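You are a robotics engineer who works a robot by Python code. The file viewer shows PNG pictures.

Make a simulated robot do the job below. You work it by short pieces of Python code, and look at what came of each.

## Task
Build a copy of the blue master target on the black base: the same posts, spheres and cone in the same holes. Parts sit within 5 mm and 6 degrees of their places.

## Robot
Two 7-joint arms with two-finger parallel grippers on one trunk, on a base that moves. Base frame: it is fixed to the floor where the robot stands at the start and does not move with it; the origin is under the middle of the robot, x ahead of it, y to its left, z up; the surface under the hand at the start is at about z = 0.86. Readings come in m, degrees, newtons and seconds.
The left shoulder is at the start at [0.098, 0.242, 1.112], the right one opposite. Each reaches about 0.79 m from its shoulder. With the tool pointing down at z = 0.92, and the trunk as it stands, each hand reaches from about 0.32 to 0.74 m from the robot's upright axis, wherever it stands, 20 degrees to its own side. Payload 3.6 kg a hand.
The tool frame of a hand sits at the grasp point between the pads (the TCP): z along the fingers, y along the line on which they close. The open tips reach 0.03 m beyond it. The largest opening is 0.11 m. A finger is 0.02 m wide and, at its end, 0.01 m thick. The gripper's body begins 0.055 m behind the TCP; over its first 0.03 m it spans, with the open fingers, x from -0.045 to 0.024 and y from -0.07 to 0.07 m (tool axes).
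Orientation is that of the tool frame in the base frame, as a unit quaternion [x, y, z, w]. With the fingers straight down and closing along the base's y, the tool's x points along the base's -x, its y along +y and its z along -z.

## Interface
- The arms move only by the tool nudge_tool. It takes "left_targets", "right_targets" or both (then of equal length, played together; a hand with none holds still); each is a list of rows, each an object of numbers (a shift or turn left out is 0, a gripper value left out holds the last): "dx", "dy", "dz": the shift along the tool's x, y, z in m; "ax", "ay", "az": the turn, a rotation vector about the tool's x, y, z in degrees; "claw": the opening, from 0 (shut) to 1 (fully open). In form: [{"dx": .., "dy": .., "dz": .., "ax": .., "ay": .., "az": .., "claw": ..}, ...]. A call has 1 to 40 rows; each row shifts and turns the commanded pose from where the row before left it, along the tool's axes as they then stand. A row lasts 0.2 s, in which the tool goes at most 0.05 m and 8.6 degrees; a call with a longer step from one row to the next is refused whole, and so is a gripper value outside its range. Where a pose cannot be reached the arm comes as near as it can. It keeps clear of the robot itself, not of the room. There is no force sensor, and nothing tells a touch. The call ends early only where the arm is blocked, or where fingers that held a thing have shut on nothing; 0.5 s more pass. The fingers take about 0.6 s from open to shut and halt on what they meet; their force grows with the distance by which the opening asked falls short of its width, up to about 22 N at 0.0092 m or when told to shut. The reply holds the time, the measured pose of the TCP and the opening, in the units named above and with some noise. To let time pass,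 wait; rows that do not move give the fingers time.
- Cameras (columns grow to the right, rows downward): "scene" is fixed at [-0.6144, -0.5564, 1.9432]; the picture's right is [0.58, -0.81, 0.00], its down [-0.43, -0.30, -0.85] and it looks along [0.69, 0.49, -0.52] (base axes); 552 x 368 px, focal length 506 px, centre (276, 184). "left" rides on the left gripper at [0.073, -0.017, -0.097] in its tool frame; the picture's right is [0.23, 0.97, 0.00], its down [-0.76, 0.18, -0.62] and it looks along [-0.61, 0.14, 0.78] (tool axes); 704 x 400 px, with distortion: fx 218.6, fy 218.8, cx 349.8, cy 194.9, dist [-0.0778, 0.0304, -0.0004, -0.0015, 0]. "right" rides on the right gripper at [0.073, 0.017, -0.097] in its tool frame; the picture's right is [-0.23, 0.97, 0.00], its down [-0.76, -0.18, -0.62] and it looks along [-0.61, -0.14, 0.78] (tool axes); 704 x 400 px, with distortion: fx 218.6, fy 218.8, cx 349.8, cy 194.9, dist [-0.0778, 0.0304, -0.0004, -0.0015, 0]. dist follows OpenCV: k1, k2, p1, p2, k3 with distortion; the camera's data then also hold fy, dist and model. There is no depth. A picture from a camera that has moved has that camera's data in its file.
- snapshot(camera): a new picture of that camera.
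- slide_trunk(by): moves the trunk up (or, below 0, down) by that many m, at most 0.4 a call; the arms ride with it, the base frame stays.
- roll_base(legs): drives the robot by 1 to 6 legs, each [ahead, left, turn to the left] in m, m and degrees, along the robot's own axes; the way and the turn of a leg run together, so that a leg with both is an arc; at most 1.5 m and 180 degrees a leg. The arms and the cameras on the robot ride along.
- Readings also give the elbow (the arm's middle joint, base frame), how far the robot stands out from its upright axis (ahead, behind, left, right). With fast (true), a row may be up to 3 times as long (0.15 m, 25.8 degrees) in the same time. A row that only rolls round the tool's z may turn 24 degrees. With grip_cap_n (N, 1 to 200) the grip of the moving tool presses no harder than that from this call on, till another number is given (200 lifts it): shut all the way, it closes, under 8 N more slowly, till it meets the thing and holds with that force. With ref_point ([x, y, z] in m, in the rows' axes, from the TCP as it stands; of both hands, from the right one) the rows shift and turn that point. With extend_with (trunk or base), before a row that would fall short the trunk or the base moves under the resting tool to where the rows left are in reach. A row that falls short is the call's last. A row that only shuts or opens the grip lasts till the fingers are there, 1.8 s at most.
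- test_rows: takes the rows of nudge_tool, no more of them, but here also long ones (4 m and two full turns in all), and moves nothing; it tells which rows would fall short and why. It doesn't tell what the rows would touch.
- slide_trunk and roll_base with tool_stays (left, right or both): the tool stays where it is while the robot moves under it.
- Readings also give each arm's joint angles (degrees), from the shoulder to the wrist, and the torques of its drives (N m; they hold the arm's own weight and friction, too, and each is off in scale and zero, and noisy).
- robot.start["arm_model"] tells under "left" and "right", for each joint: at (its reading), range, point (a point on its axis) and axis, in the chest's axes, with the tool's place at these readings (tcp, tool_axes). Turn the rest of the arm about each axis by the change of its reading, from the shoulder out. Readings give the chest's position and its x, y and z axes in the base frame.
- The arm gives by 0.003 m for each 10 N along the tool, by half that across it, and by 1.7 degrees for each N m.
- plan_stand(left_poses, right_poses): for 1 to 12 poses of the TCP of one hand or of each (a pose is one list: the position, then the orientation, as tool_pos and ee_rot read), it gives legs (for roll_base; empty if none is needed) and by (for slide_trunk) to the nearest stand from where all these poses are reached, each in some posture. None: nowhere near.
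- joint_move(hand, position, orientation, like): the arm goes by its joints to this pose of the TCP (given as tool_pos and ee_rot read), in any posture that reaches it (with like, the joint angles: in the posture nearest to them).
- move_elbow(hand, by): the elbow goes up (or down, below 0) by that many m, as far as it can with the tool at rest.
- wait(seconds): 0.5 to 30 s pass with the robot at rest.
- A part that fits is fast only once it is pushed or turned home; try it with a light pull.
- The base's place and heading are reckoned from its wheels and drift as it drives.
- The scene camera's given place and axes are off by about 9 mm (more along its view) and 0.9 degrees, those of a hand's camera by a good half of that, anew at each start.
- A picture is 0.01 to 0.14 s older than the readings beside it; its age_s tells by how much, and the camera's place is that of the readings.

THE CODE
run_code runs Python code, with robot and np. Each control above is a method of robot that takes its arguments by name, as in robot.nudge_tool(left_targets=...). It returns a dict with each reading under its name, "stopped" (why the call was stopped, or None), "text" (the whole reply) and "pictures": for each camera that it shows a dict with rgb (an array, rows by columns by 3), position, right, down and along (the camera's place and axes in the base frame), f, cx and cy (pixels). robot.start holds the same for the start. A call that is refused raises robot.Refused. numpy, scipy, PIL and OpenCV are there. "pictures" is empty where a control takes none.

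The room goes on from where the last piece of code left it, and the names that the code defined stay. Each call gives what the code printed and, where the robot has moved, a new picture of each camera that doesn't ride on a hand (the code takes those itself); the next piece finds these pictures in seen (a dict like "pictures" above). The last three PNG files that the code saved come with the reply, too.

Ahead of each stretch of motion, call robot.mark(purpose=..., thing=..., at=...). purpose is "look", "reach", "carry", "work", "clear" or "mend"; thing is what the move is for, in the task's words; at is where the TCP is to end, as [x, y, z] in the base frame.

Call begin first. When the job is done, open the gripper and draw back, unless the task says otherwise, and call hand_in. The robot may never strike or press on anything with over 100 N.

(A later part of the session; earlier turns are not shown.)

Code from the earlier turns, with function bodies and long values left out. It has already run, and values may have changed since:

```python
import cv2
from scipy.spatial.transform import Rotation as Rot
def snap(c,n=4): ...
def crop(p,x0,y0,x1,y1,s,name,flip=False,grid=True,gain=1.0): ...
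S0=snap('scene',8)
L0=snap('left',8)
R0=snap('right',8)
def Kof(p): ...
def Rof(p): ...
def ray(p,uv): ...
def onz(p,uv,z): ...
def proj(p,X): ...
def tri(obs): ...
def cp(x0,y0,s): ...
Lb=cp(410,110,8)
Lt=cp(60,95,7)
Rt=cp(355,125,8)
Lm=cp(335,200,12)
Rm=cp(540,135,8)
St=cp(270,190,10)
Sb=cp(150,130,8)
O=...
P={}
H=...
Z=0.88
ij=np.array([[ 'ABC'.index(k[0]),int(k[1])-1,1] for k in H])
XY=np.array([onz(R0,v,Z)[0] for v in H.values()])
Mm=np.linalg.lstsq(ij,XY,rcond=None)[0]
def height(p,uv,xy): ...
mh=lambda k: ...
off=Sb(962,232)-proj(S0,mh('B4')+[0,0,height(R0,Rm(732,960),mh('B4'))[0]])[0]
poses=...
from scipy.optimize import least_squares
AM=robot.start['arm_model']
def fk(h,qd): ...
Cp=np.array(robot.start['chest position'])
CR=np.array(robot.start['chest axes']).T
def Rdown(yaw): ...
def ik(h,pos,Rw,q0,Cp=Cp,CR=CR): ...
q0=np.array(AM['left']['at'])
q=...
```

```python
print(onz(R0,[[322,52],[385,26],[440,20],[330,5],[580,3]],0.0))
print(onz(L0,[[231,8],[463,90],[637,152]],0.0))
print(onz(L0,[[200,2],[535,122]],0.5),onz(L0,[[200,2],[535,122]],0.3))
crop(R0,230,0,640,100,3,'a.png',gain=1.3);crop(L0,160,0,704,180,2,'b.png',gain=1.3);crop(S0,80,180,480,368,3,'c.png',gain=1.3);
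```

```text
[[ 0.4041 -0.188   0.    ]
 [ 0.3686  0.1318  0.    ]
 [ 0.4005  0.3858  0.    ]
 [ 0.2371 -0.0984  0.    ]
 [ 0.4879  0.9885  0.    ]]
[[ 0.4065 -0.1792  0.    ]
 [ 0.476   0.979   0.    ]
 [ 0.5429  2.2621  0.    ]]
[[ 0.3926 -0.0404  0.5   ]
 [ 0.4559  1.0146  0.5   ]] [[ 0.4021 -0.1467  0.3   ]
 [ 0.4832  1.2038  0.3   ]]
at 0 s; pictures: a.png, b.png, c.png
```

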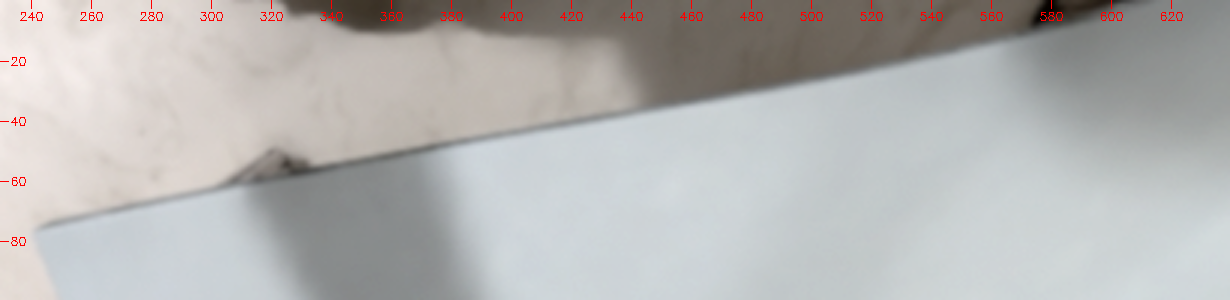

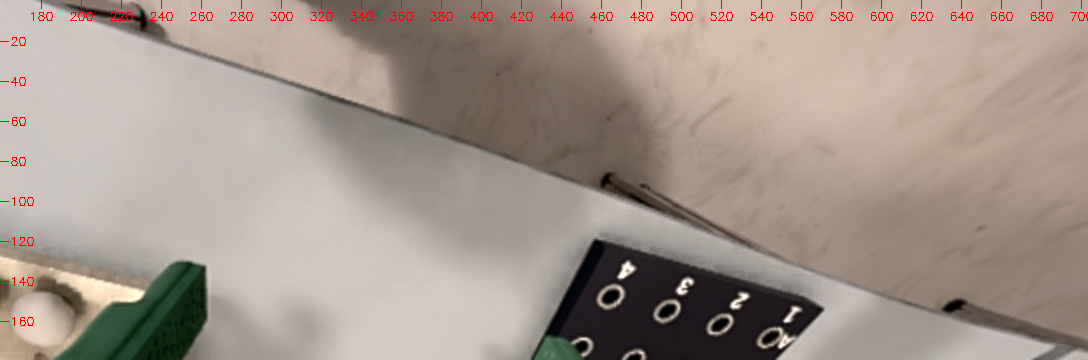

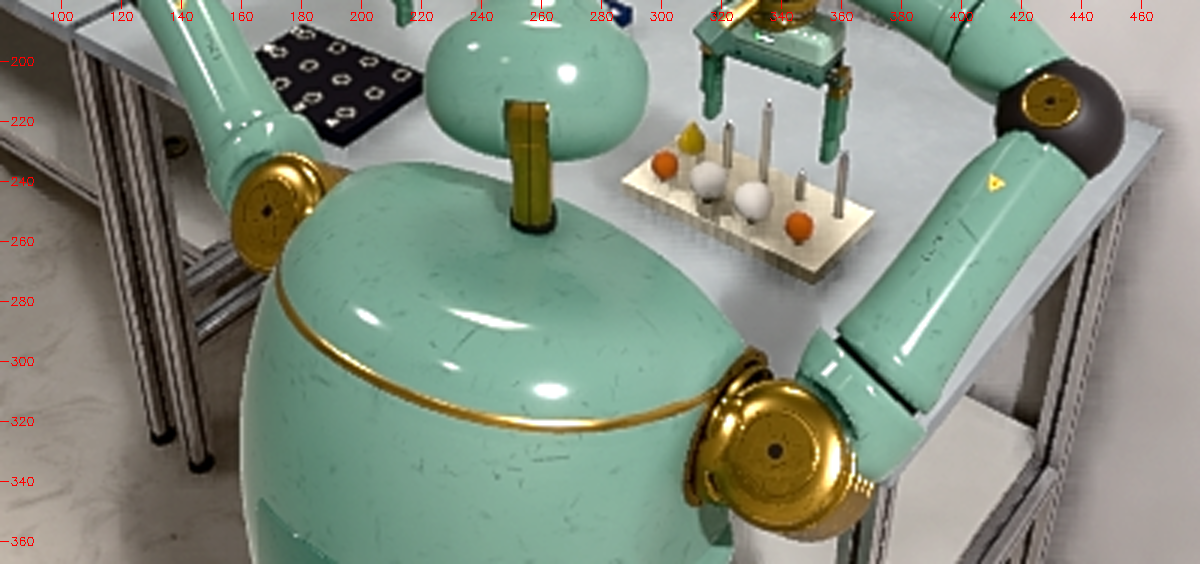

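```python
robot.mark(purpose='reach',thing='longest post',at=[0.522,0.405,1.116])
r=robot.roll_base(legs=[[0.09,0.05,0]]);print(r['text'])
L1=snap('left',8);R1=snap('right',8);r1=r
crop(L1,0,0,704,400,2,'a.png',grid=False);crop(R1,0,0,704,400,2,'b.png',grid=False);
print(L1['position'],R1['position'])
```

```text
time: 1.9
left_tool_pos: [0.5202, 0.4048, 1.1173]
left_ee_rot: [-0.001, 1.0, 0.0, 0.0]
left_finger_gap: 0.1099
left_joint angles: [151.7, 65.7, -113.5, 107.4, 163.9, -132.9, 89.9]
left_joint torques: [8.48, -6.58, 5.13, -3.04, -0.01, 0.07, 0.01]
left_elbow: [0.2941, 0.5653, 1.2221]
right_tool_pos: [0.4969, 0.0019, 1.1683]
right_ee_rot: [0.001, 1.0, 0.0, 0.0]
right_finger_gap: 0.1098
right_joint angles: [143.1, 20.1, -92.6, 97.1, -90.9, 118.8, -141.8]
right_joint torques: [10.39, 2.69, 5.98, -3.06, 0.03, -0.2, -0.15]
right_elbow: [0.4184, -0.2708, 1.3082]
trunk travel left (down, up): [-0.23, 0.533]
robot x, y, heading: [0.0849, 0.0502, -0.1]
stands out: [0.484, 0.317, 0.587, 0.379]
chest position: [0.1676, 0.0488, 1.1151]
chest axes: [[0.9759, 0.0007, -0.218], [-0.0006, 1.0, 0.0002], [0.218, -0.0001, 0.9759]]
[0.4469 0.3869 1.2142] [0.4244 0.0184 1.2657]
at 2 s; pictures: scene, a.png, b.png
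```

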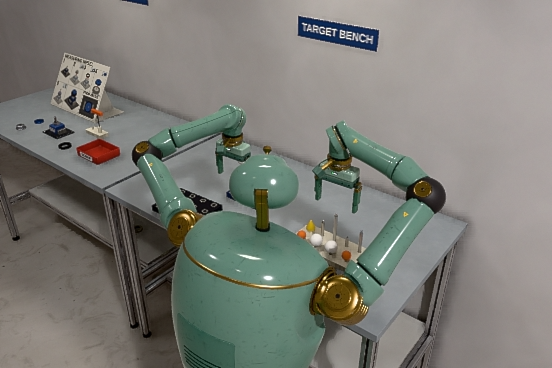

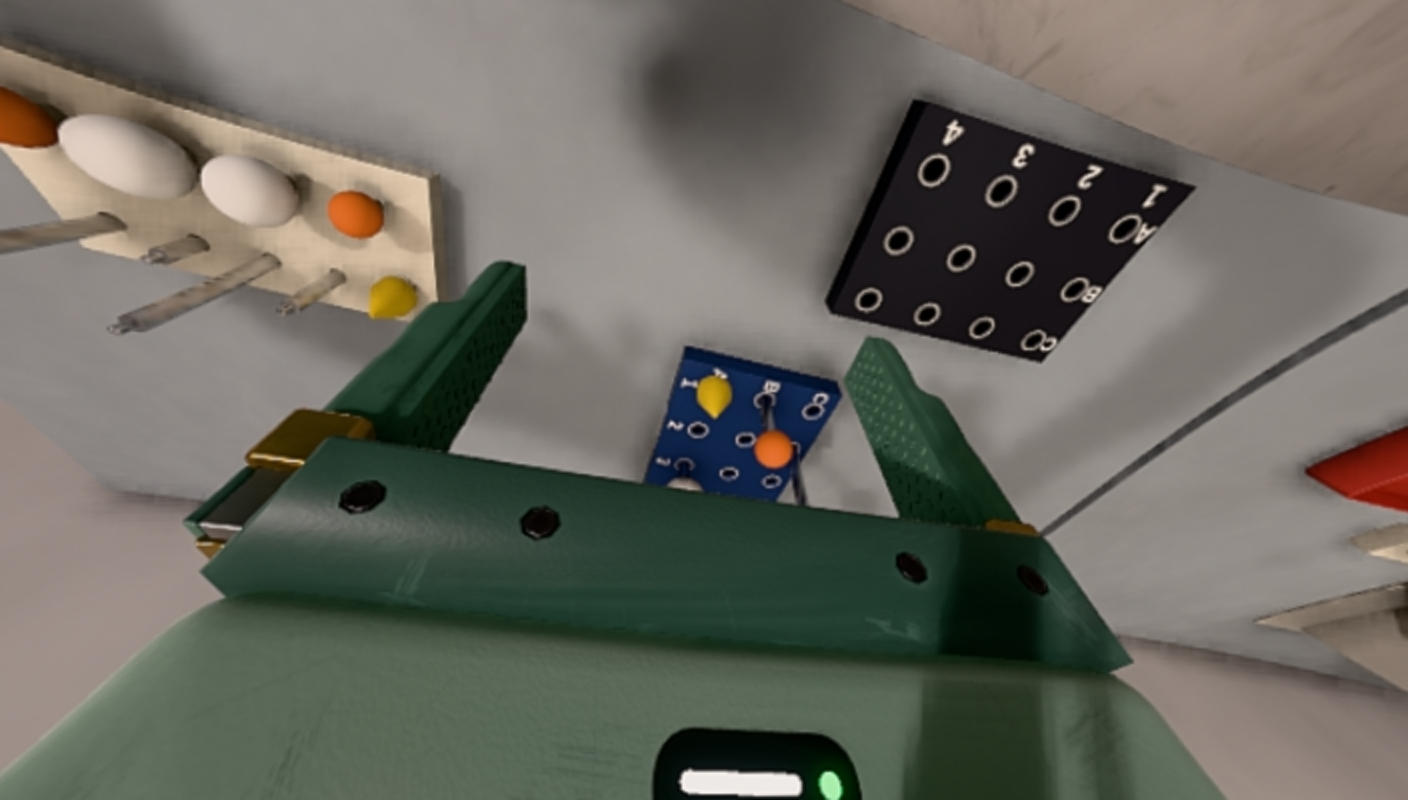

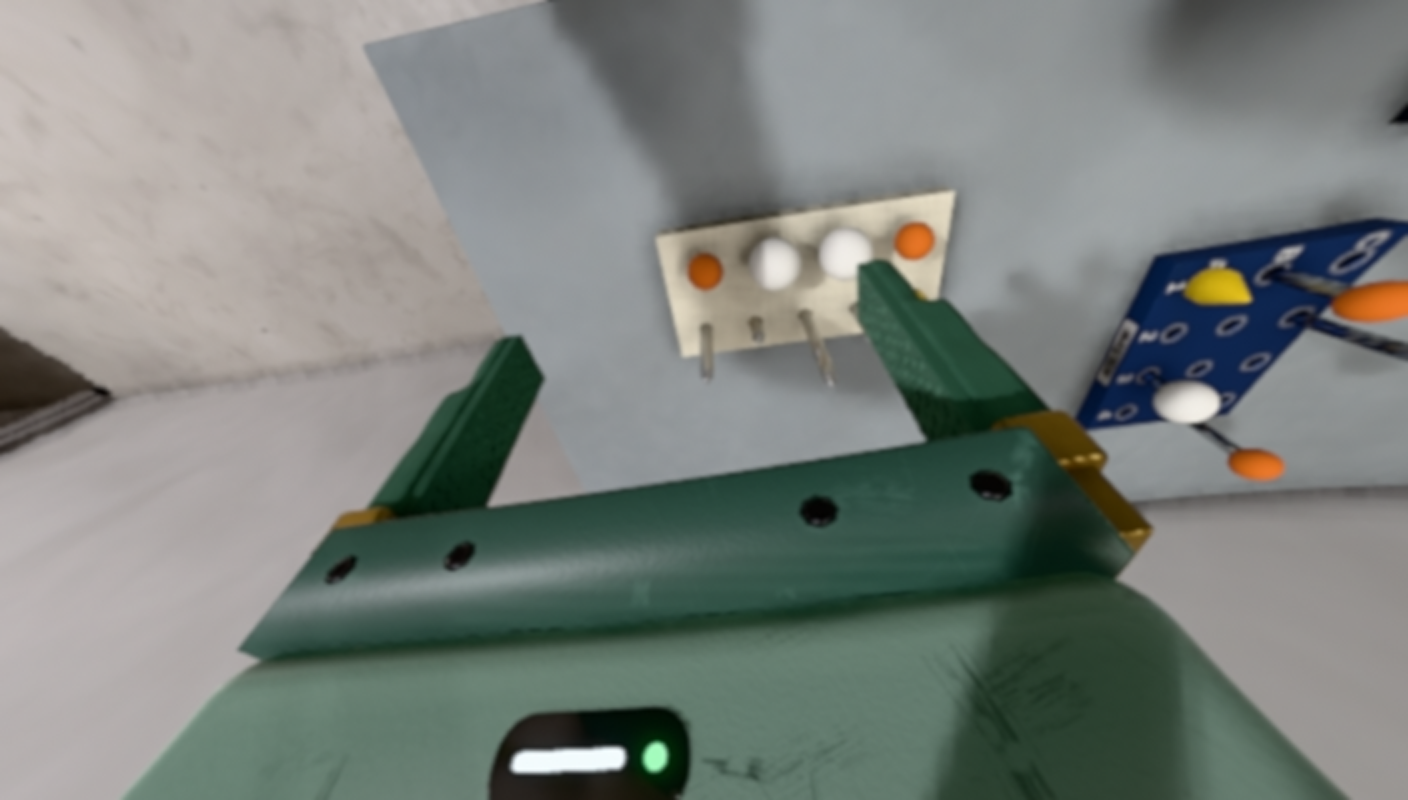

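```python
from scipy.spatial.transform import Slerp
from scipy.ndimage import map_coordinates, gaussian_filter1d
OFF={'left':np.array([0.0733,-0.017,-0.097]),'right':np.array([0.0733,0.017,-0.097])}
CMD={}
for h,p in (('left',L1),('right',R1)):
    R_=Rot.from_quat(r1[h+'_ee_rot']).as_matrix();CMD[h]=[p['position']-R_@OFF[h],R_,1.0]
print(CMD)
LOG=[]
def curve(pts,rad):
    pts=[np.array(p,float) for p in pts];out=[pts[0]]
    for i in range(1,len(pts)-1):
        a,b,c=pts[i-1:i+2];la=np.linalg.norm(b-a);lc=np.linalg.norm(c-b)
        ra=min(rad,la*0.5);rc=min(rad,lc*0.5)
        s=b+(a-b)/max(la,1e-9)*ra;e=b+(c-b)/max(lc,1e-9)*rc
        for t in np.linspace(0,1,15): out.append((1-t)**2*s+2*t*(1-t)*b+t*t*e)
    out.append(pts[-1]);return np.array(out)
def plan(h,wps,R1_=None,claw=None,step=0.04,n=None,rad=0.05,cl=(0,1)):
    p0,R0_,c0=CMD[h];R1_=R0_ if R1_ is None else R1_
    C=curve([p0]+list(wps),rad);s=np.r_[0,np.cumsum(np.linalg.norm(np.diff(C,axis=0),axis=1))];Ltot=s[-1]
    def prof(n):
        k=np.arange(n);w=np.minimum(1,np.minimum((k+1)/3,(n-k)/3.5));return w/w.sum()
    if n is None:
        n=1
        while prof(n).max()*Ltot>step: n+=1
    u=np.cumsum(prof(n));u[-1]=1
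    sl=Slerp([0,1],Rot.from_matrix([R0_,R1_]));rows=[];p=p0;R_=R0_
    for ui in u:
        pn=np.array([np.interp(ui*Ltot,s,C[:,j]) for j in range(3)]);Rn=sl(min(ui,1)).as_matrix()
        d=R_.T@(pn-p);a=Rot.from_matrix(R_.T@Rn).as_rotvec(degrees=True)
        row=dict(zip(['dx','dy','dz','ax','ay','az'],map(float,np.r_[d,a])))
        if claw is not None: row['claw']=float(c0+(claw-c0)*np.clip((ui-cl[0])/max(cl[1]-cl[0],1e-6),0,1))
        rows.append(row);p,R_=pn,Rn
    return rows,[p,R_,c0 if claw is None else claw]
def brief(r,h='left'):
    print('t',r['time'],'stopped',r['stopped'],'pos',r[h+'_tool_pos'],'cmd',CMD[h][0],'rot',r[h+'_ee_rot'],'gap',r[h+'_finger_gap'],'\n  q',r[h+'_joint angles'],'tau',r[h+'_joint torques'],'chest',r['chest position'])
def go(wps,R1_=None,claw=None,h='left',kw={},**k):
    rows,end=plan(h,wps,R1_,claw,**k)
    r=robot.nudge_tool(**{h+'_targets':rows},**kw);CMD[h]=end;LOG.append((r,end));brief(r,h)
    if r['stopped']: print(r['text'])
    return r
rr,er=plan('right',[[0.47,-0.27,1.15]],Rdown(0));rl,el=plan('left',[[0.60,0.20,1.09]],Rdown(0),claw=0.6,n=len(rr))
print(len(rr),robot.test_rows(left_targets=rl,right_targets=rr)['text'])
rows,_=plan('left',[[0.60,0.20,1.09],[0.646,0.15,1.05],[0.58,0.68,1.06],[0.58,0.68,0.98],[0.525,0.74,1.06],[0.47,0.74,0.91]],Rdown(0),n=38)
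print(robot.test_rows(left_targets=rows)['text'])
```

```text
{'left': [array([0.5202, 0.404 , 1.1172]), array([[-1.   , -0.002,  0.   ],
       [-0.002,  1.   ,  0.   ],
       [-0.   ,  0.   , -1.   ]]), 1.0], 'right': [array([0.4977, 0.0013, 1.1687]), array([[-1.   ,  0.002,  0.   ],
       [ 0.002,  1.   ,  0.   ],
       [ 0.   ,  0.   , -1.   ]]), 1.0]}
10 right hand would fall short: row 9, 10 (row 9: joint 1, 7 at its end (1 is at the shoulder); short by 0.019 m and 0.0 degrees; another posture of the arm reaches the last pose; with extend_with the robot looks for a place from which the rows are in reach)
every row is in reach
at 2 s; pictures: scene
```

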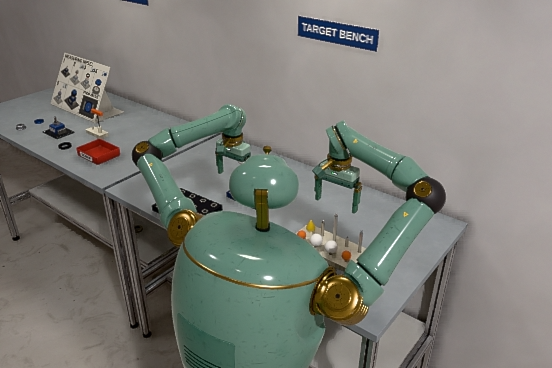

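```python
for tgt,yaw in (([0.52,-0.25,1.13],0),([0.54,-0.26,1.10],0),([0.52,-0.25,1.13],-15),([0.52,-0.25,1.13],15),([0.55,-0.26,1.15],0)):
    rr,er=plan('right',[tgt],Rdown(yaw));rl,el=plan('left',[[0.60,0.20,1.09]],Rdown(0),claw=0.6,n=len(rr))
    print(tgt,yaw,len(rr),robot.test_rows(left_targets=rl,right_targets=rr)['text'])
```

```text
[0.52, -0.25, 1.13] 0 9 right hand would fall short: row 9 (row 9: joint 7 at its end (1 is at the shoulder); short by 0.01 m and 1.0 degrees; another posture of the arm reaches the last pose; with extend_with the robot looks for a place from which the rows are in reach)
[0.54, -0.26, 1.1] 0 10 right hand would fall short: row 10 (row 10: joint 7 at its end (1 is at the shoulder); short by 0.009 m and 0.0 degrees; another posture of the arm reaches the last pose; with extend_with the robot looks for a place from which the rows are in reach)
[0.52, -0.25, 1.13] -15 9 every row is in reach
[0.52, -0.25, 1.13] 15 9 right hand would fall short: row 6, 7, 8, 9 (row 6: joint 7 at its end (1 is at the shoulder); short by 0.007 m and 2.0 degrees; another posture of the arm reaches the last pose; with extend_with the robot looks for a place from which the rows are in reach)
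[0.55, -0.26, 1.15] 0 9 right hand would fall short: row 7, 8, 9 (row 7: joint 7 at its end (1 is at the shoulder); short by 0.018 m and 0.0 degrees; another posture of the arm reaches the last pose; with extend_with the robot looks for a place from which the rows are in reach)
at 2 s; pictures: scene
```

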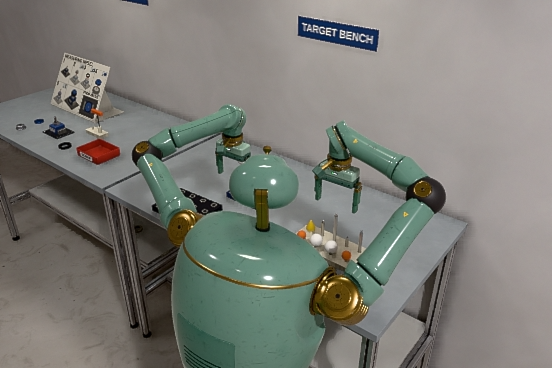

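```python
rr,er=plan('right',[[0.52,-0.24,1.13]],Rdown(-15));rl,el=plan('left',[[0.60,0.20,1.08]],Rdown(0),claw=0.6,n=len(rr))
robot.mark(purpose='reach',thing='longest post',at=[0.646,0.078,0.985])
r=robot.nudge_tool(left_targets=rl,right_targets=rr);CMD['left']=el;CMD['right']=er;LOG.append((r,el));brief(r);brief(r,'right')
L2=snap('left',8);R2=snap('right',8);print(L2['position']-Rdown(0)@OFF['left'],L2['right'],L2['along'])
crop(L2,0,0,704,400,2,'a.png',grid=False);crop(R2,0,0,704,400,2,'b.png',grid=False);
```

```text
t 5.1 stopped None pos [0.5986, 0.201, 1.0801] cmd [0.6  0.2  1.08] rot [-0.002, 1.0, -0.001, -0.001] gap 0.0648 
  q [135.3, 32.1, -106.5, 94.4, 152.7, -109.5, 93.8] tau [13.46, -0.86, 5.24, -3.79, 0.14, 0.03, 0.0] chest [0.1676, 0.0489, 1.1151]
t 5.1 stopped None pos [0.5207, -0.239, 1.1302] cmd [ 0.52 -0.24  1.13] rot [0.13, 0.991, 0.001, -0.002] gap 0.1098 
  q [149.6, 57.1, -109.3, 108.8, -105.1, 127.5, -159.8] tau [9.17, -4.03, 6.26, -2.71, 0.13, -0.07, -0.15] chest [0.1676, 0.0489, 1.1151]
[0.5984 0.201  1.0793] [-0.2301  0.9732 -0.0027] [ 0.6064  0.1413 -0.7825]
at 5 s; pictures: scene, a.png, b.png
```

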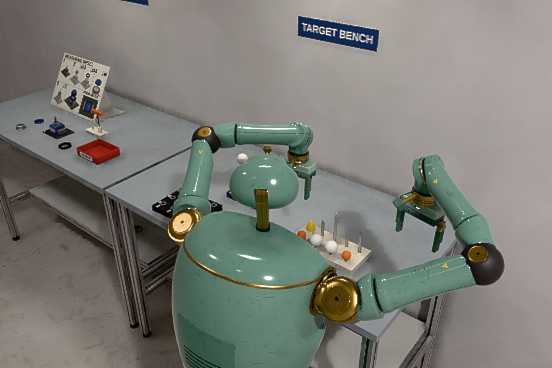

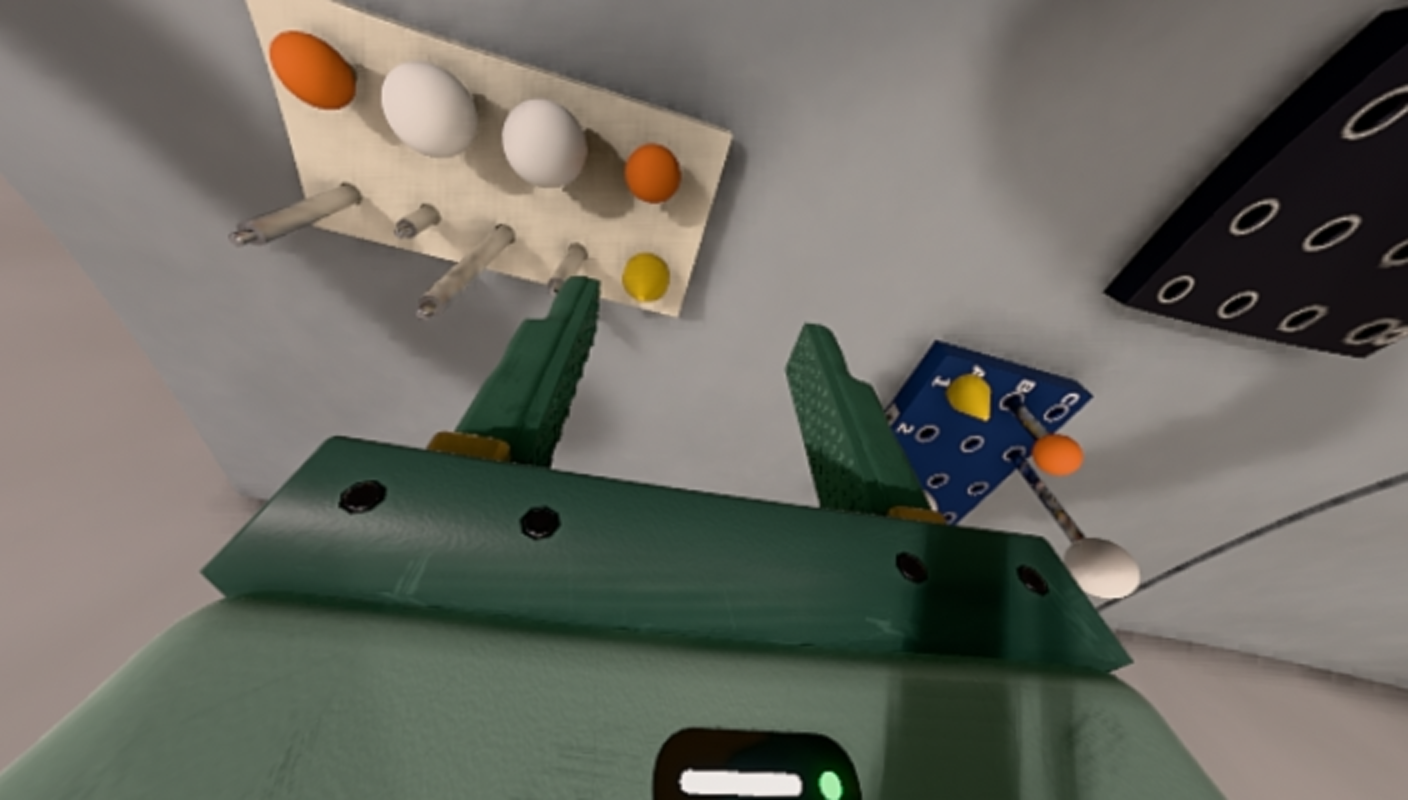

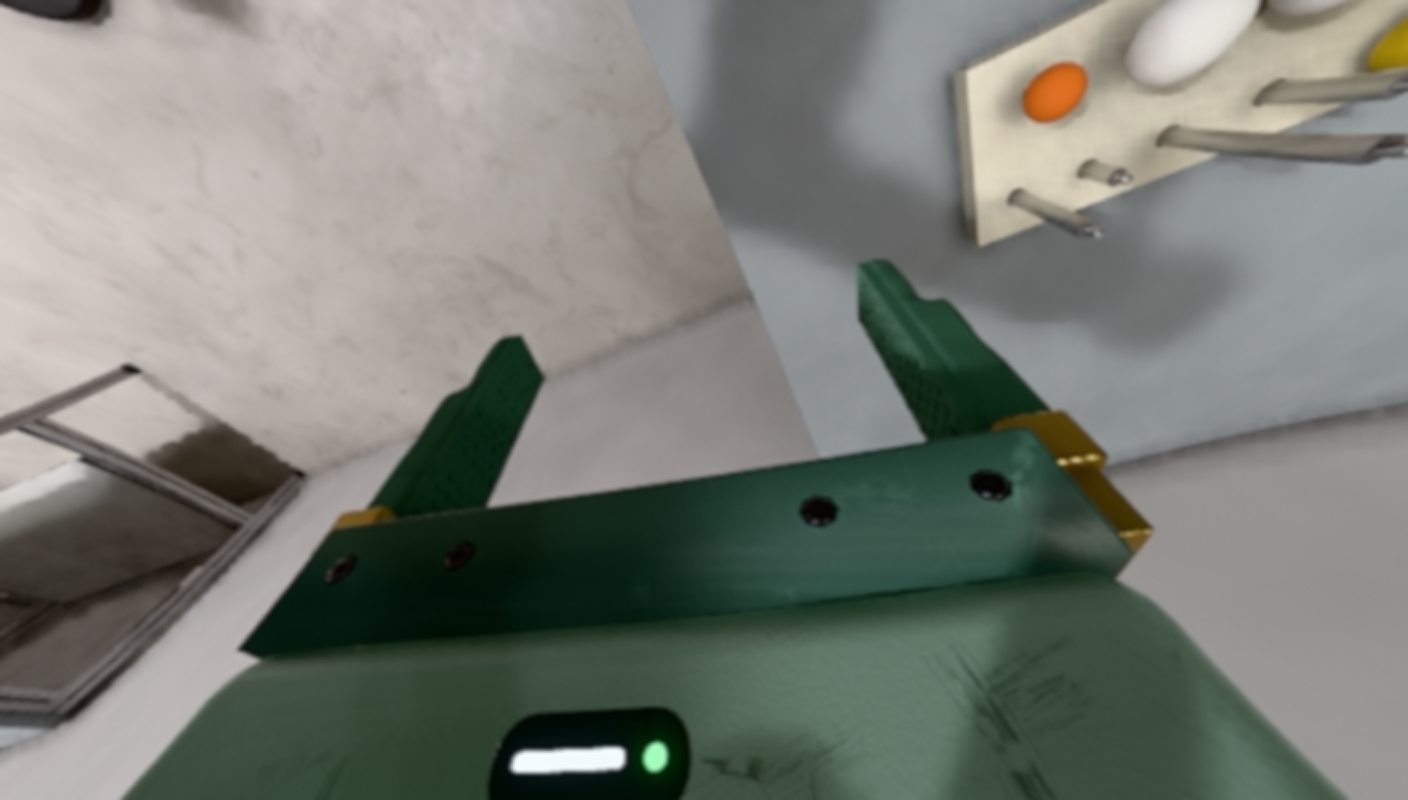

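```python
def samp(p,uv):
    return np.stack([map_coordinates(p['f32'][...,c],[uv[:,1],uv[:,0]],order=1,mode='nearest') for c in range(3)],1)
def inside(p,uv,m=1.5):
    h,w=p['rgb'].shape[:2];return (uv[:,0]>m)&(uv[:,0]<w-1-m)&(uv[:,1]>m)&(uv[:,1]<h-1-m)
def circfit(pts,c0,r0,sc,fixr=False):
    f=lambda v:np.r_[np.linalg.norm(pts-v[:2],axis=1)-v[2],(v[2]-r0)*(30 if fixr else 0.0)]/sc
    s=least_squares(f,np.r_[c0,r0],loss='cauchy',x_scale=sc);e=f(s.x)[:-1]
    return s.x[:2],s.x[2],np.abs(e)<2.0
def ringfit(p,X,r=0.0085,it=3):
    X=np.array(X,float);th=np.linspace(0,2*np.pi,48,endpoint=False)
    for k in range(it):
        w=0.0045 if k==0 else 0.003
        rs=np.linspace(r-w,r+w,41);pts=[]
        for t in th:
            Q=X+np.outer(rs,[np.cos(t),np.sin(t),0]);uv=proj(p,Q)
            if not inside(p,uv).all(): continue
            c=samp(p,uv);v=c[:,0];i=v.argmax()
            if i<4 or i>36 or v[i]-max(v[:i].min(),v[i:].min())<30: continue
            if k>0 and max(v[0],v[-1])>0.5*(v[i]+v.min()): continue
            wv=np.clip(v-0.5*(v[i]+max(v[:i].min(),v[i:].min())),0,None)
            pts.append(X[:2]+np.array([np.cos(t),np.sin(t)])*(wv@rs/wv.sum()))
        if len(pts)<14: return None
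        c,rr_,ok=circfit(np.array(pts),X[:2],r,0.0003);X[:2]=c
    return X,rr_,ok.sum()
def spherefit(p,uv,ang,it=3):
    d=ray(p,uv)[0]
    for k in range(it):
        a=np.cross(d,[0,1,0.1]);a/=np.linalg.norm(a);b=np.cross(d,a);t0=np.tan(ang)
        w=[0.3,0.15,0.1][min(k,2)];rs=np.linspace(t0*(1-w),t0*(1+w),61);pts=[]
        for t in np.linspace(0,2*np.pi,90,endpoint=False):
            u=np.cos(t)*a+np.sin(t)*b;uvs=proj(p,p['position']+d+np.outer(rs,u))
            if not inside(p,uvs).all(): continue
            c=samp(p,uvs);px=np.linalg.norm(uvs[-1]-uvs[0])/60
            g=np.linalg.norm(gaussian_filter1d(c,0.6/px,axis=0,order=1,mode='nearest'),axis=1)/px;i=g.argmax()
            if i<3 or i>57 or g[i]<6: continue
            pts.append(rs[i]*np.array([np.cos(t),np.sin(t)]))
        if len(pts)<15: return None
        c,r_,ok=circfit(np.array(pts),np.zeros(2),t0,0.0012)
        d=d+c[0]*a+c[1]*b;d/=np.linalg.norm(d);ang=np.arctan(r_)
    return proj(p,p['position']+d)[0],ang,ok.sum()
V={'L0':L0,'L1':L1,'L2':L2,'R0':R0,'R1':R1,'R2':R2}
OBS={}
init={'L1':{'bA4':(934,171),'bA3':(1001,191),'bA2':(1064,211),'bA1':(1126,229),'bB4':(898,241),'bB3':(961,258),'bB2':(1019,274),'bB1':(1075,289),'bC4':(868,300),'bC3':(927,314),'bC2':(981,328),'bC1':(1034,340),'mA2':(697,429),'mB2':(745,439),'mC1':(813,411),'mB3':(729,473),'mC3':(771,481)},
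'L2':{'bB4':(1255,217),'bB3':(1331,233),'bC4':(1175,290),'bC3':(1238,305),'bC2':(1302,319),'mA2':(927,433),'mB2':(972,444),'mC1':(1056,412),'mB3':(937,481),'mC3':(977,488)},
'L0':{k:O[k][0][1]*2+.5 for k in O if k[0]=='b' or k in('mA2','mC1')}}
for v,d in init.items():
    for k,uv in d.items():
        f=ringfit(V[v],onz(V[v],np.array(uv)/2-.25,0.88)[0])
        if f: OBS[v,k]=proj(V[v],f[0])[0]
        print(v,k,f)
ANG={}
sp={'L0':{'o1':(201,277),'w1':(282,301),'w2':(363,319)},'L1':{'w1':(128,156),'w2':(250,190),'o2':(355,214),'mo1':(773,449)},'L2':{'o1':(313,70),'w1':(429,110),'w2':(544,143),'o2':(653,174),'mo1':(1057,455),'mw2':(1102,568)},
'R0':{'o1':(774,344),'w1':(837,341)},'R1':{'o1':(705,271),'w1':(775,263),'w2':(845,253),'o2':(914,241)},'R2':{'o1':(1055,92),'w1':(1190,35)}}
for v,d in sp.items():
    for k,uv in d.items():
        uv=np.array(uv)/2-.25;z={'mo1':0.948,'mw2':1.0}.get(k,0.9);D=np.linalg.norm(onz(V[v],uv,z)[0]-V[v]['position'])
        f=spherefit(V[v],uv,(0.0145 if 'o' in k else 0.0195)/D)
        OBS[v,k]=f[0];ANG[v,k]=f[1];print(v,k,f,np.sin(f[1])*D)
```

```text
L1 bA4 (array([0.4721, 0.5651, 0.88  ]), np.float64(0.009570119157255991), np.int64(35))
L1 bA3 (array([0.4718, 0.6223, 0.88  ]), np.float64(0.009556029795511132), np.int64(18))
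L1 bA2 (array([0.4718, 0.6796, 0.88  ]), np.float64(0.009537410413533922), np.int64(33))
L1 bA1 (array([0.4716, 0.7369, 0.88  ]), np.float64(0.009524253038746199), np.int64(29))
L1 bB4 None
L1 bB3 (array([0.5252, 0.6222, 0.88  ]), np.float64(0.009588781578938308), np.int64(14))
L1 bB2 (array([0.5248, 0.6794, 0.88  ]), np.float64(0.00956513481366783), np.int64(25))
L1 bB1 (array([0.5246, 0.7367, 0.88  ]), np.float64(0.009582373174448166), np.int64(23))
L1 bC4 (array([0.5779, 0.5652, 0.88  ]), np.float64(0.009335146118010573), np.int64(23))
L1 bC3 (array([0.5777, 0.6222, 0.88  ]), np.float64(0.009198716336327779), np.int64(18))
L1 bC2 (array([0.5779, 0.6796, 0.88  ]), np.float64(0.009529350512261076), np.int64(23))
L1 bC1 (array([0.5776, 0.7369, 0.88  ]), np.float64(0.009404459528960797), np.int64(24))
L1 mA2 (array([0.7598, 0.4581, 0.88  ]), np.float64(0.00948649384981711), np.int64(20))
L1 mB2 (array([0.7621, 0.51  , 0.88  ]), np.float64(0.00826408653404102), np.int64(30))
L1 mC1 (array([0.707 , 0.5666, 0.88  ]), np.float64(0.00920840017351408), np.int64(14))
L1 mB3 (array([0.8194, 0.5089, 0.88  ]), np.float64(0.009263106143647818), np.int64(17))
L1 mC3 None
L2 bB4 (array([0.5219, 0.5686, 0.88  ]), np.float64(0.009587594791253661), np.int64(31))
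L2 bB3 (array([0.5218, 0.6256, 0.88  ]), np.float64(0.009517089162574346), np.int64(30))
L2 bC4 (array([0.5747, 0.5685, 0.88  ]), np.float64(0.009598326088730466), np.int64(28))
L2 bC3 (array([0.5747, 0.6257, 0.88  ]), np.float64(0.00949034490756288), np.int64(23))
L2 bC2 (array([0.5747, 0.6825, 0.88  ]), np.float64(0.009271211444903765), np.int64(18))
L2 mA2 (array([0.7554, 0.4617, 0.88  ]), np.float64(0.009121548157070976), np.int64(23))
L2 mB2 (array([0.7575, 0.5145, 0.88  ]), np.float64(0.009282434684197366), np.int64(20))
L2 mC1 (array([0.7029, 0.5698, 0.88  ]), np.float64(0.009233420626684344), np.int64(21))
L2 mB3 None
L2 mC3 None
L0 bA4 (array([0.4728, 0.567 , 0.88  ]), np.float64(0.00931153555628933), np.int64(14))
L0 bA3 (array([0.4728, 0.6245, 0.88  ]), np.float64(0.009273208776321405), np.int64(26))
L0 bA2 (array([0.4727, 0.6812, 0.88  ]), np.float64(0.009368895448097275), np.int64(28))
L0 bB3 (array([0.526 , 0.6241, 0.88  ]), np.float64(0.009220140007119747), np.int64(15))
L0 bB2 (array([0.5262, 0.6804, 0.88  ]), np.float64(0.008952284247548159), np.int64(20))
L0 bB1 (array([0.5259, 0.7383, 0.88  ]), np.float64(0.009300280138674982), np.int64(24))
L0 bC2 (array([0.5783, 0.681 , 0.88  ]), np.float64(0.009038207320000904), np.int64(13))
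L0 bC1 (array([0.5786, 0.738 , 0.88  ]), np.float64(0.009274815228294155), np.int64(16))
L0 mA2 None
L0 mC1 (array([0.7058, 0.5682, 0.88  ]), np.float64(0.008767979668106853), np.int64(22))
L0 o1 (array([100.9229, 138.3008]), np.float64(0.030857267000420647), np.int64(90)) 0.016096306787939017
L0 w1 (array([141.5423, 150.1422]), np.float64(0.04617471386422788), np.int64(65)) 0.022645425750776542
L0 w2 (array([181.976 , 159.2074]), np.float64(0.04915815603672847), np.int64(87)) 0.02243931079653537
L1 w1 (array([67.9136, 79.5062]), np.float64(0.046118601096971745), np.int64(82)) 0.022674742725726914
L1 w2 (array([126.4607,  95.7668]), np.float64(0.050784357052198754), np.int64(79)) 0.02281759304371422
L1 o2 (array([177.9984, 107.0623]), np.float64(0.039523038064483346), np.int64(87)) 0.016193416370980575
L1 mo1 (array([386.2647, 224.2104]), np.float64(0.04127245195314485), np.int64(90)) 0.016120117100335656
L2 o1 (array([157.3659,  35.9911]), np.float64(0.0471277401353054), np.int64(85)) 0.01618498230508674
L2 w1 (array([215.3495,  55.8279]), np.float64(0.0717138423909291), np.int64(66)) 0.02258189094296544
L2 w2 (array([272.331 ,  72.2026]), np.float64(0.07751208150224936), np.int64(82)) 0.022703662211975575
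L2 o2 (array([326.2071,  86.6868]), np.float64(0.05692928923139474), np.int64(90)) 0.01614133782814623
L2 mo1 (array([527.9548, 226.8139]), np.float64(0.03663262821943344), np.int64(90)) 0.016096365774275322
L2 mw2 (array([549.4381, 283.1397]), np.float64(0.0464821410983469), np.int64(79)) 0.02307506264393848
R0 o1 (array([386.6655, 171.636 ]), np.float64(0.03551087305213275), np.int64(90)) 0.015585066937088896
R0 w1 (array([418.4601, 170.0101]), np.float64(0.04405825713186848), np.int64(88)) 0.019891279880366982
R1 o1 (array([352.1801, 135.3921]), np.float64(0.03898762701376503), np.int64(90)) 0.015500336064824833
R1 w1 (array([386.8579, 131.6715]), np.float64(0.05281686893626866), np.int64(88)) 0.02111718527101651
R1 w2 (array([421.3102, 126.3629]), np.float64(0.04888110291761868), np.int64(89)) 0.020063812208537816
R1 o2 (array([456.6895, 120.1527]), np.float64(0.03670701827493459), np.int64(90)) 0.015716497165607697
R2 o1 (array([526.3006,  46.4797]), np.float64(0.03969394392425308), np.int64(90)) 0.015966513356504244
R2 w1 (array([592.423 ,  16.7765]), np.float64(0.04984999688994144), np.int64(59)) 0.022026660213491443
at 5 s; pictures: none, as the robot has not moved
```

```python
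def ringfit(p,X,r=0.0095,excl=None,fixr=True):
    X=np.array(X,float);th=np.linspace(0,2*np.pi,72,endpoint=False);U=np.c_[np.cos(th),np.sin(th),0*th]
    I=cv2.GaussianBlur(p['f32'][...,0],(0,0),0.6)
    for k in range(4):
        uv=proj(p,X+r*U);T=np.roll(uv,-1,0)-np.roll(uv,1,0);N=np.c_[T[:,1],-T[:,0]];N/=np.linalg.norm(N,axis=1,keepdims=True)
        sc=np.abs(((proj(p,X+(r+0.001)*U)-uv)*N).sum(1));obs=[]
        for j in range(72):
            if excl is not None and np.cos(th[j]-np.radians(excl))>np.cos(np.radians(50)): continue
            w=max(2.2,sc[j]*(4.5 if k==0 else 2.4));s=np.linspace(-w,w,41);q=uv[j]+np.outer(s,N[j])
            if not inside(p,q).all(): continue
            v=map_coordinates(I,[q[:,1],q[:,0]],order=1);i=v.argmax();lo=max(v[:i+1].min(),v[i:].min())
            if v[i]-lo<25 or abs(v[:i+1].min()-v[i:].min())>0.45*(v[i]-v.min()): continue
            wv=np.clip(v-(0.3*v[i]+0.7*lo),0,None)
            a=i
            while a>0 and wv[a]>0:a-=1
            b=i
            while b<40 and wv[b]>0:b+=1
            obs.append((j,uv[j]+N[j]*(wv[a:b+1]@s[a:b+1]/wv[a:b+1].sum())))
        if len(obs)<18: return None
        J=[o[0] for o in obs];Q=np.array([o[1] for o in obs])
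        f=lambda v:np.r_[((proj(p,np.r_[v[:2],X[2]]+v[2]*U[J])-Q)*N[J]).sum(1),(v[2]-r)*(1e5 if fixr else 0)]
        s_=least_squares(f,np.r_[X[:2],r],loss='soft_l1' if k<1 else 'cauchy',f_scale=0.25,x_scale=1e-3);X[:2]=s_.x[:2];r=s_.x[2]
    e=f(s_.x)[:-1];return X,round(r,5),int((np.abs(e)<0.5).sum()),round(float(np.median(np.abs(e))),2)
for v,d in init.items():
    for k,uv in d.items():
        ex=(90 if k[0]=='b' else 180) if k[2]=='1' else None
        f=ringfit(V[v],onz(V[v],np.array(uv)/2-.25,0.88)[0],excl=ex,fixr=ex is not None)
        if f: OBS[v,k]=proj(V[v],f[0])[0]
        else: OBS.pop((v,k),None)
        if v!='L0':print(v,k,f)
def corr(p,d,odo=None):
    q=dict(p);R_=Rof(p);pos=p['position']+R_@d[3:6];R_=R_@cv2.Rodrigues(np.array(d[:3],float))[0]
    if odo is not None:
        Rz=cv2.Rodrigues(np.array([0,0,odo[2]]))[0];pos=Rz@pos+[odo[0],odo[1],0];R_=Rz@R_
    q['position']=pos;q['right'],q['down'],q['along']=R_.T
    if len(d)>6: q['cx']=p['cx']+d[6];q['cy']=p['cy']+d[7];q['f']=p['f']*(1+d[8]);q['fy']=p['fy']*(1+d[8])
    return q
def gridpt(g,k):
    i='ABC'.index(k[0]);j=int(k[1])-1;c,s=np.cos(g[3]),np.sin(g[3])
    return np.array([g[0]+c*i*g[4]+s*j*g[5],g[1]+s*i*g[4]-c*j*g[5],g[2]])
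def BA(use=lambda v:True,verbose=False):
    keys=[o for o in OBS if use(o[0])];names=sorted({k for v,k in keys if not(k[0] in 'bm' and k[1] in 'ABC')})
    X0=[onz(V[[v for v,kk in keys if kk==k][0]],OBS[[v for v,kk in keys if kk==k][0],k],0.9)[0] for k in names]
    x0=np.r_[np.zeros(21),0.472,0.737,0.88,0,0.053,0.057,0.70,0.46,1.53,0.016,0.0225,np.ravel(X0)]
    sg=np.r_[[.008]*3,[.004]*3,.5,.5,.003]
    def un(x):
        cams={v:corr(V[v],x[0:9] if v[0]=='L' else x[9:18],x[18:21] if v[1:]=='0' else None) for v in {v for v,k in keys}}
        gb=x[21:27];gm=np.r_[x[27:29],gb[2],x[29],gb[4:]];pts=dict(zip(names,x[32:].reshape(-1,3)))
        for a in 'ABC':
            for n in '1234': pts['b'+a+n]=gridpt(gb,a+n);pts['m'+a+n]=gridpt(gm,a+n)
        return cams,pts
    def f(x):
        cams,pts=un(x);e=[]
        for v in sorted(cams):
            ks=[k for vv,k in keys if vv==v];e.append(((proj(cams[v],[pts[k] for k in ks])-[OBS[v,k] for k in ks])/np.array([[0.5 if 'w' in k else 0.15] for k in ks])).ravel())
        for (v,k),a in ANG.items():
            if v in cams and (v,k) in OBS: e.append([(np.arcsin(x[30 if 'o' in k else 31]/np.linalg.norm(pts[k]-cams[v]['position']))-a)*218/(0.2 if 'o' in k else 0.6)])
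        return np.concatenate(e+[x[:9]/sg,x[9:18]/sg,x[18:21]/[.003,.003,.005],(x[32:]-x0[32:])/0.3])
    s=least_squares(f,x0,loss='soft_l1',f_scale=2,x_scale='jac');cams,pts=un(s.x)
    sd=np.sqrt(np.diag(np.linalg.inv(s.jac.T@s.jac)))
    print('dL',s.x[:9],'\n sd',sd[:9],'\ndR',s.x[9:18],'odo',s.x[18:21],'\ngrid',s.x[21:32],'rms',np.sqrt(np.mean(s.fun**2)))
    for k in names: print(k,pts[k])
    for v,k in keys:
        e=proj(cams[v],pts[k])[0]-OBS[v,k]
        if verbose or np.abs(e).max()>0.5: print(v,k,np.round(e,2))
    return s.x,pts
xb,PT=BA()
crop(L1,220,120,480,270,5,'a.png');crop(L2,220,120,480,270,5,'b.png');crop(L2,105,80,355,170,6,'c.png');
```

```text
L1 bA4 (array([0.4721, 0.5651, 0.88  ]), np.float64(0.00959), 72, 0.04)
L1 bA3 (array([0.4718, 0.6222, 0.88  ]), np.float64(0.00958), 72, 0.03)
L1 bA2 (array([0.4717, 0.6794, 0.88  ]), np.float64(0.00956), 72, 0.04)
L1 bA1 (array([0.4715, 0.7368, 0.88  ]), np.float64(0.0095), 52, 0.02)
L1 bB4 (array([0.5252, 0.5651, 0.88  ]), np.float64(0.00961), 72, 0.03)
L1 bB3 (array([0.525 , 0.6223, 0.88  ]), np.float64(0.00961), 72, 0.04)
L1 bB2 (array([0.5248, 0.6795, 0.88  ]), np.float64(0.0095), 72, 0.03)
L1 bB1 (array([0.5246, 0.7368, 0.88  ]), np.float64(0.0095), 52, 0.02)
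L1 bC4 (array([0.5781, 0.565 , 0.88  ]), np.float64(0.00947), 72, 0.04)
L1 bC3 (array([0.578 , 0.6222, 0.88  ]), np.float64(0.00944), 72, 0.04)
L1 bC2 (array([0.5779, 0.6795, 0.88  ]), np.float64(0.00947), 72, 0.05)
L1 bC1 (array([0.5775, 0.737 , 0.88  ]), np.float64(0.0095), 52, 0.05)
L1 mA2 (array([0.7594, 0.4581, 0.88  ]), np.float64(0.00935), 72, 0.03)
L1 mB2 (array([0.7616, 0.5112, 0.88  ]), np.float64(0.00909), 56, 0.06)
L1 mC1 (array([0.7065, 0.5668, 0.88  ]), np.float64(0.0095), 51, 0.08)
L1 mB3 (array([0.8188, 0.5087, 0.88  ]), np.float64(0.00897), 72, 0.03)
L1 mC3 (array([0.8211, 0.5616, 0.88  ]), np.float64(0.00885), 72, 0.05)
L2 bB4 (array([0.5219, 0.5686, 0.88  ]), np.float64(0.00953), 72, 0.05)
L2 bB3 (array([0.5218, 0.6256, 0.88  ]), np.float64(0.00942), 72, 0.07)
L2 bC4 (array([0.5748, 0.5685, 0.88  ]), np.float64(0.00949), 72, 0.03)
L2 bC3 (array([0.5747, 0.6256, 0.88  ]), np.float64(0.00942), 72, 0.06)
L2 bC2 (array([0.5746, 0.6825, 0.88  ]), np.float64(0.00928), 72, 0.09)
L2 mA2 (array([0.7554, 0.4616, 0.88  ]), np.float64(0.00917), 72, 0.03)
L2 mB2 (array([0.7579, 0.5145, 0.88  ]), np.float64(0.00927), 72, 0.05)
L2 mC1 (array([0.7026, 0.5699, 0.88  ]), np.float64(0.0095), 51, 0.12)
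L2 mB3 (array([0.8153, 0.5118, 0.88  ]), np.float64(0.009), 72, 0.06)
L2 mC3 (array([0.8174, 0.5643, 0.88  ]), np.float64(0.00876), 69, 0.05)
dL [-0.0036 -0.0028  0.0101 -0.0068 -0.0005 -0.0005  0.2235 -0.2139  0.0007] 
 sd [0.0019 0.0011 0.0006 0.0023 0.0027 0.003  0.3675 0.458  0.002 ] 
dR [ 0.001  -0.003  -0.0022 -0.001   0.0017  0.0011 -0.1425  0.1844  0.0002] odo [ 0.0011 -0.0011  0.0016] 
grid [ 0.4767  0.7248  0.8879 -0.0078  0.0521  0.0564  0.6996  0.4515  1.5148  0.0158  0.0213] rms 0.6148974984173186
mo1 [0.7024 0.5031 0.9533]
mw2 [0.7552 0.5429 1.0139]
o1 [ 0.5772 -0.0159  0.9034]
o2 [0.5889 0.1636 0.9035]
w1 [0.5809 0.0444 0.9105]
w2 [0.5853 0.103  0.9086]
L2 w1 [ 0.51 -0.16]
R0 w1 [ 0.21 -0.8 ]
at 5 s; pictures: a.png, b.png, c.png
```

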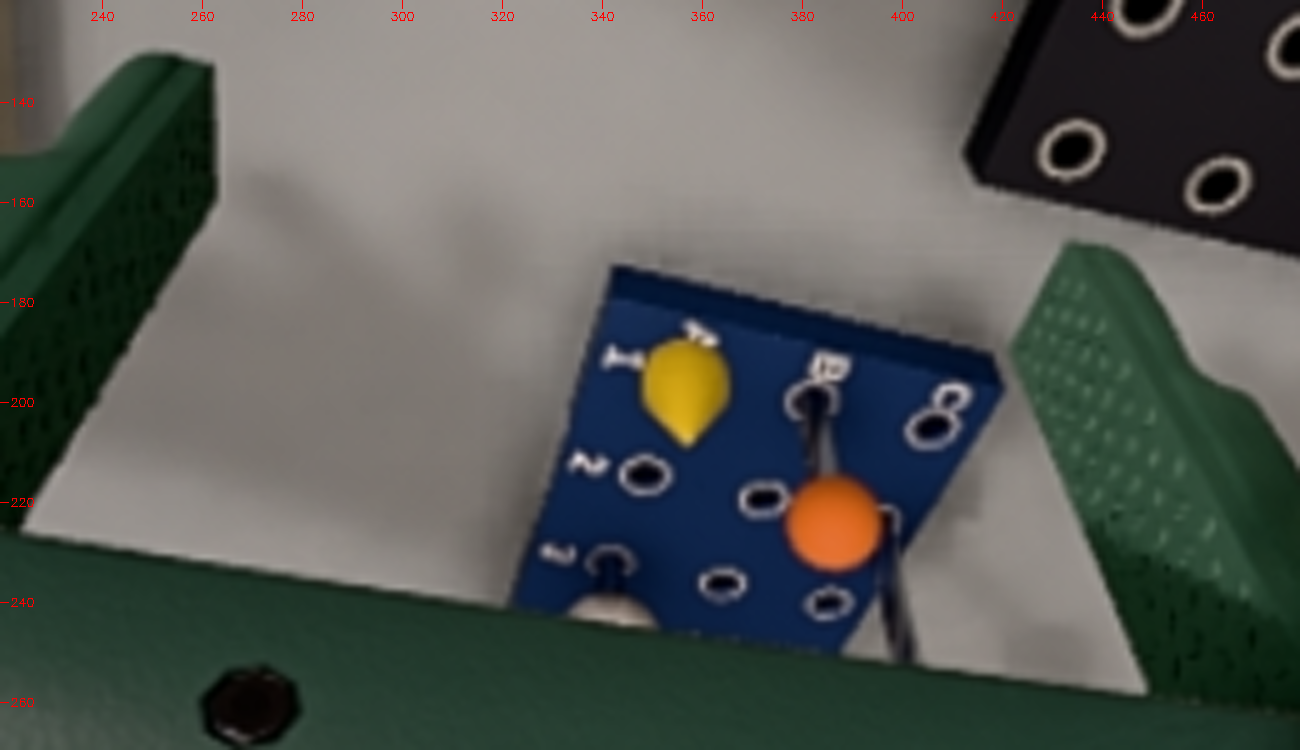

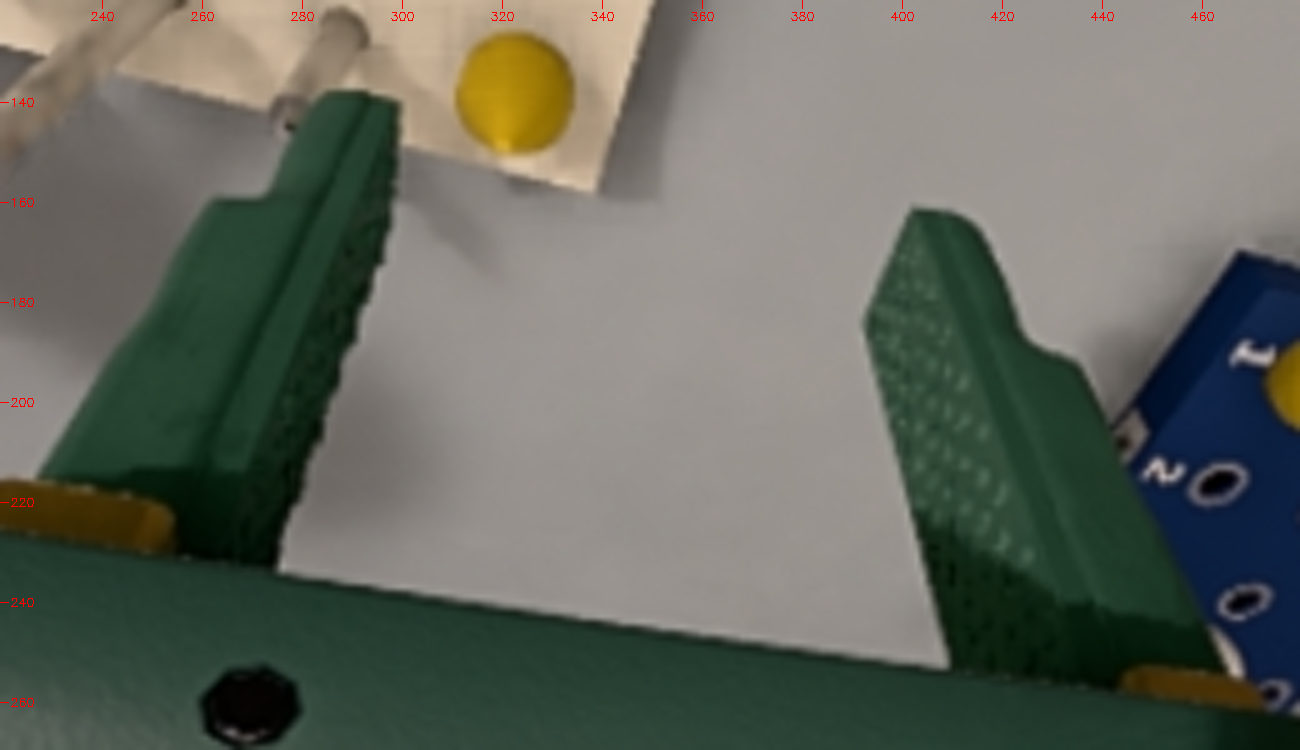

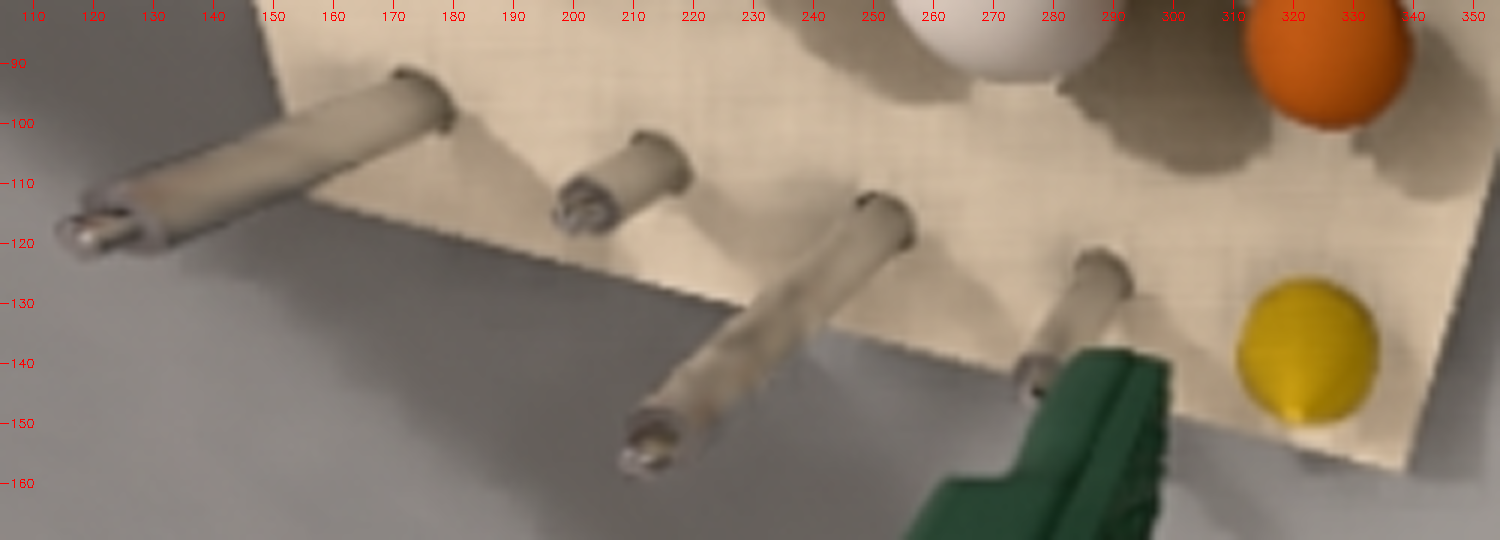

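```python
def orth(M):
    u,s,vt=np.linalg.svd(M);return u@vt
Rt0=orth(CR@np.array(AM['left']['tool_axes']).T);pt0=Cp+CR@np.array(AM['left']['tcp'])
RTC=Rt0.T@Rof(L0);PTC=Rt0.T@(L0['position']-pt0);print(PTC,RTC.T)
def tool(p):
    R_=Rof(p)@RTC.T;return p['position']-R_@PTC,R_
TC=dict(L0);TC['position']=PTC;TC['right'],TC['down'],TC['along']=RTC.T
Fc=cp(220,120,5)
FO=[(1,-0.05495,Fc(213,64)),(-1,-0.05495,Fc(217,196)),(1,0.05495,Fc(1067,241)),(-1,0.05495,Fc(1010,351)),(1,-0.0324,Fc(400,102)),(1,0.0324,Fc(913,207)),(-1,0.0324,Fc(864,320))]
def fing(d,w,zt=0.03): return (proj(corr(TC,d),[[sx*w,y,zt] for sx,y,_ in FO])-[u for _,_,u in FO]).ravel()
s=least_squares(lambda v:fing(np.r_[xb[:3],v[:3],xb[6:9]],v[3]),[0,0,0,0.01]);print(s.x,s.fun,RTC@s.x[:3])
s=least_squares(lambda v:np.r_[fing(np.r_[v[4:7],v[:3],xb[6:9]],v[3]),(v[4:7]-xb[:3])*10],[0,0,0,0.01,0,0,0]);print(s.x,s.fun)
for r_,p in((robot.start,L0),(r1,L1),(LOG[0][0],L2)): print(tool(p)[0],r_['left_tool_pos'],Rot.from_matrix(tool(p)[1]@Rdown(0).T).as_rotvec(degrees=True))
```

```text
[ 0.0734 -0.0166 -0.0973] [[ 0.2266  0.974   0.0005]
 [-0.7626  0.1778 -0.622 ]
 [-0.6059  0.1406  0.783 ]]
[ 0.0003 -0.0004  0.0057  0.0092] [-0.1576  0.5893 -0.3538  0.9312  0.46   -0.5393  0.4441 -0.7881  0.4338  0.2438 -0.5492 -0.4086 -0.2254 -0.1919] [-0.0031  0.001   0.0047]
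[ 0.0012 -0.0014  0.0055  0.0092 -0.0112 -0.0071  0.0007] [ 0.0117 -0.0306 -0.2515  0.1567  0.4602  0.1626  0.2604 -0.2887  0.4921 -0.0981 -0.5815  0.0339 -0.4139  0.0568 -0.0753 -0.0438 -0.0943]
[0.4319 0.3557 1.1167] [0.4334, 0.3547, 1.1163] [ 0.0069 -0.0292  0.0629]
[0.5206 0.4039 1.1172] [0.5202, 0.4048, 1.1173] [ 0.0768 -0.1683  0.2015]
[0.5986 0.2007 1.0791] [0.5986, 0.201, 1.0801] [-0.1073 -0.078   0.2047]
at 5 s; pictures: none, as the robot has not moved
```

```python
crop(L1,0,60,240,180,6,'a.png');crop(R2,465,20,704,135,6,'b.png');crop(R1,320,85,490,200,8,'c.png');
```

```text
at 5 s; pictures: a.png, b.png, c.png
```

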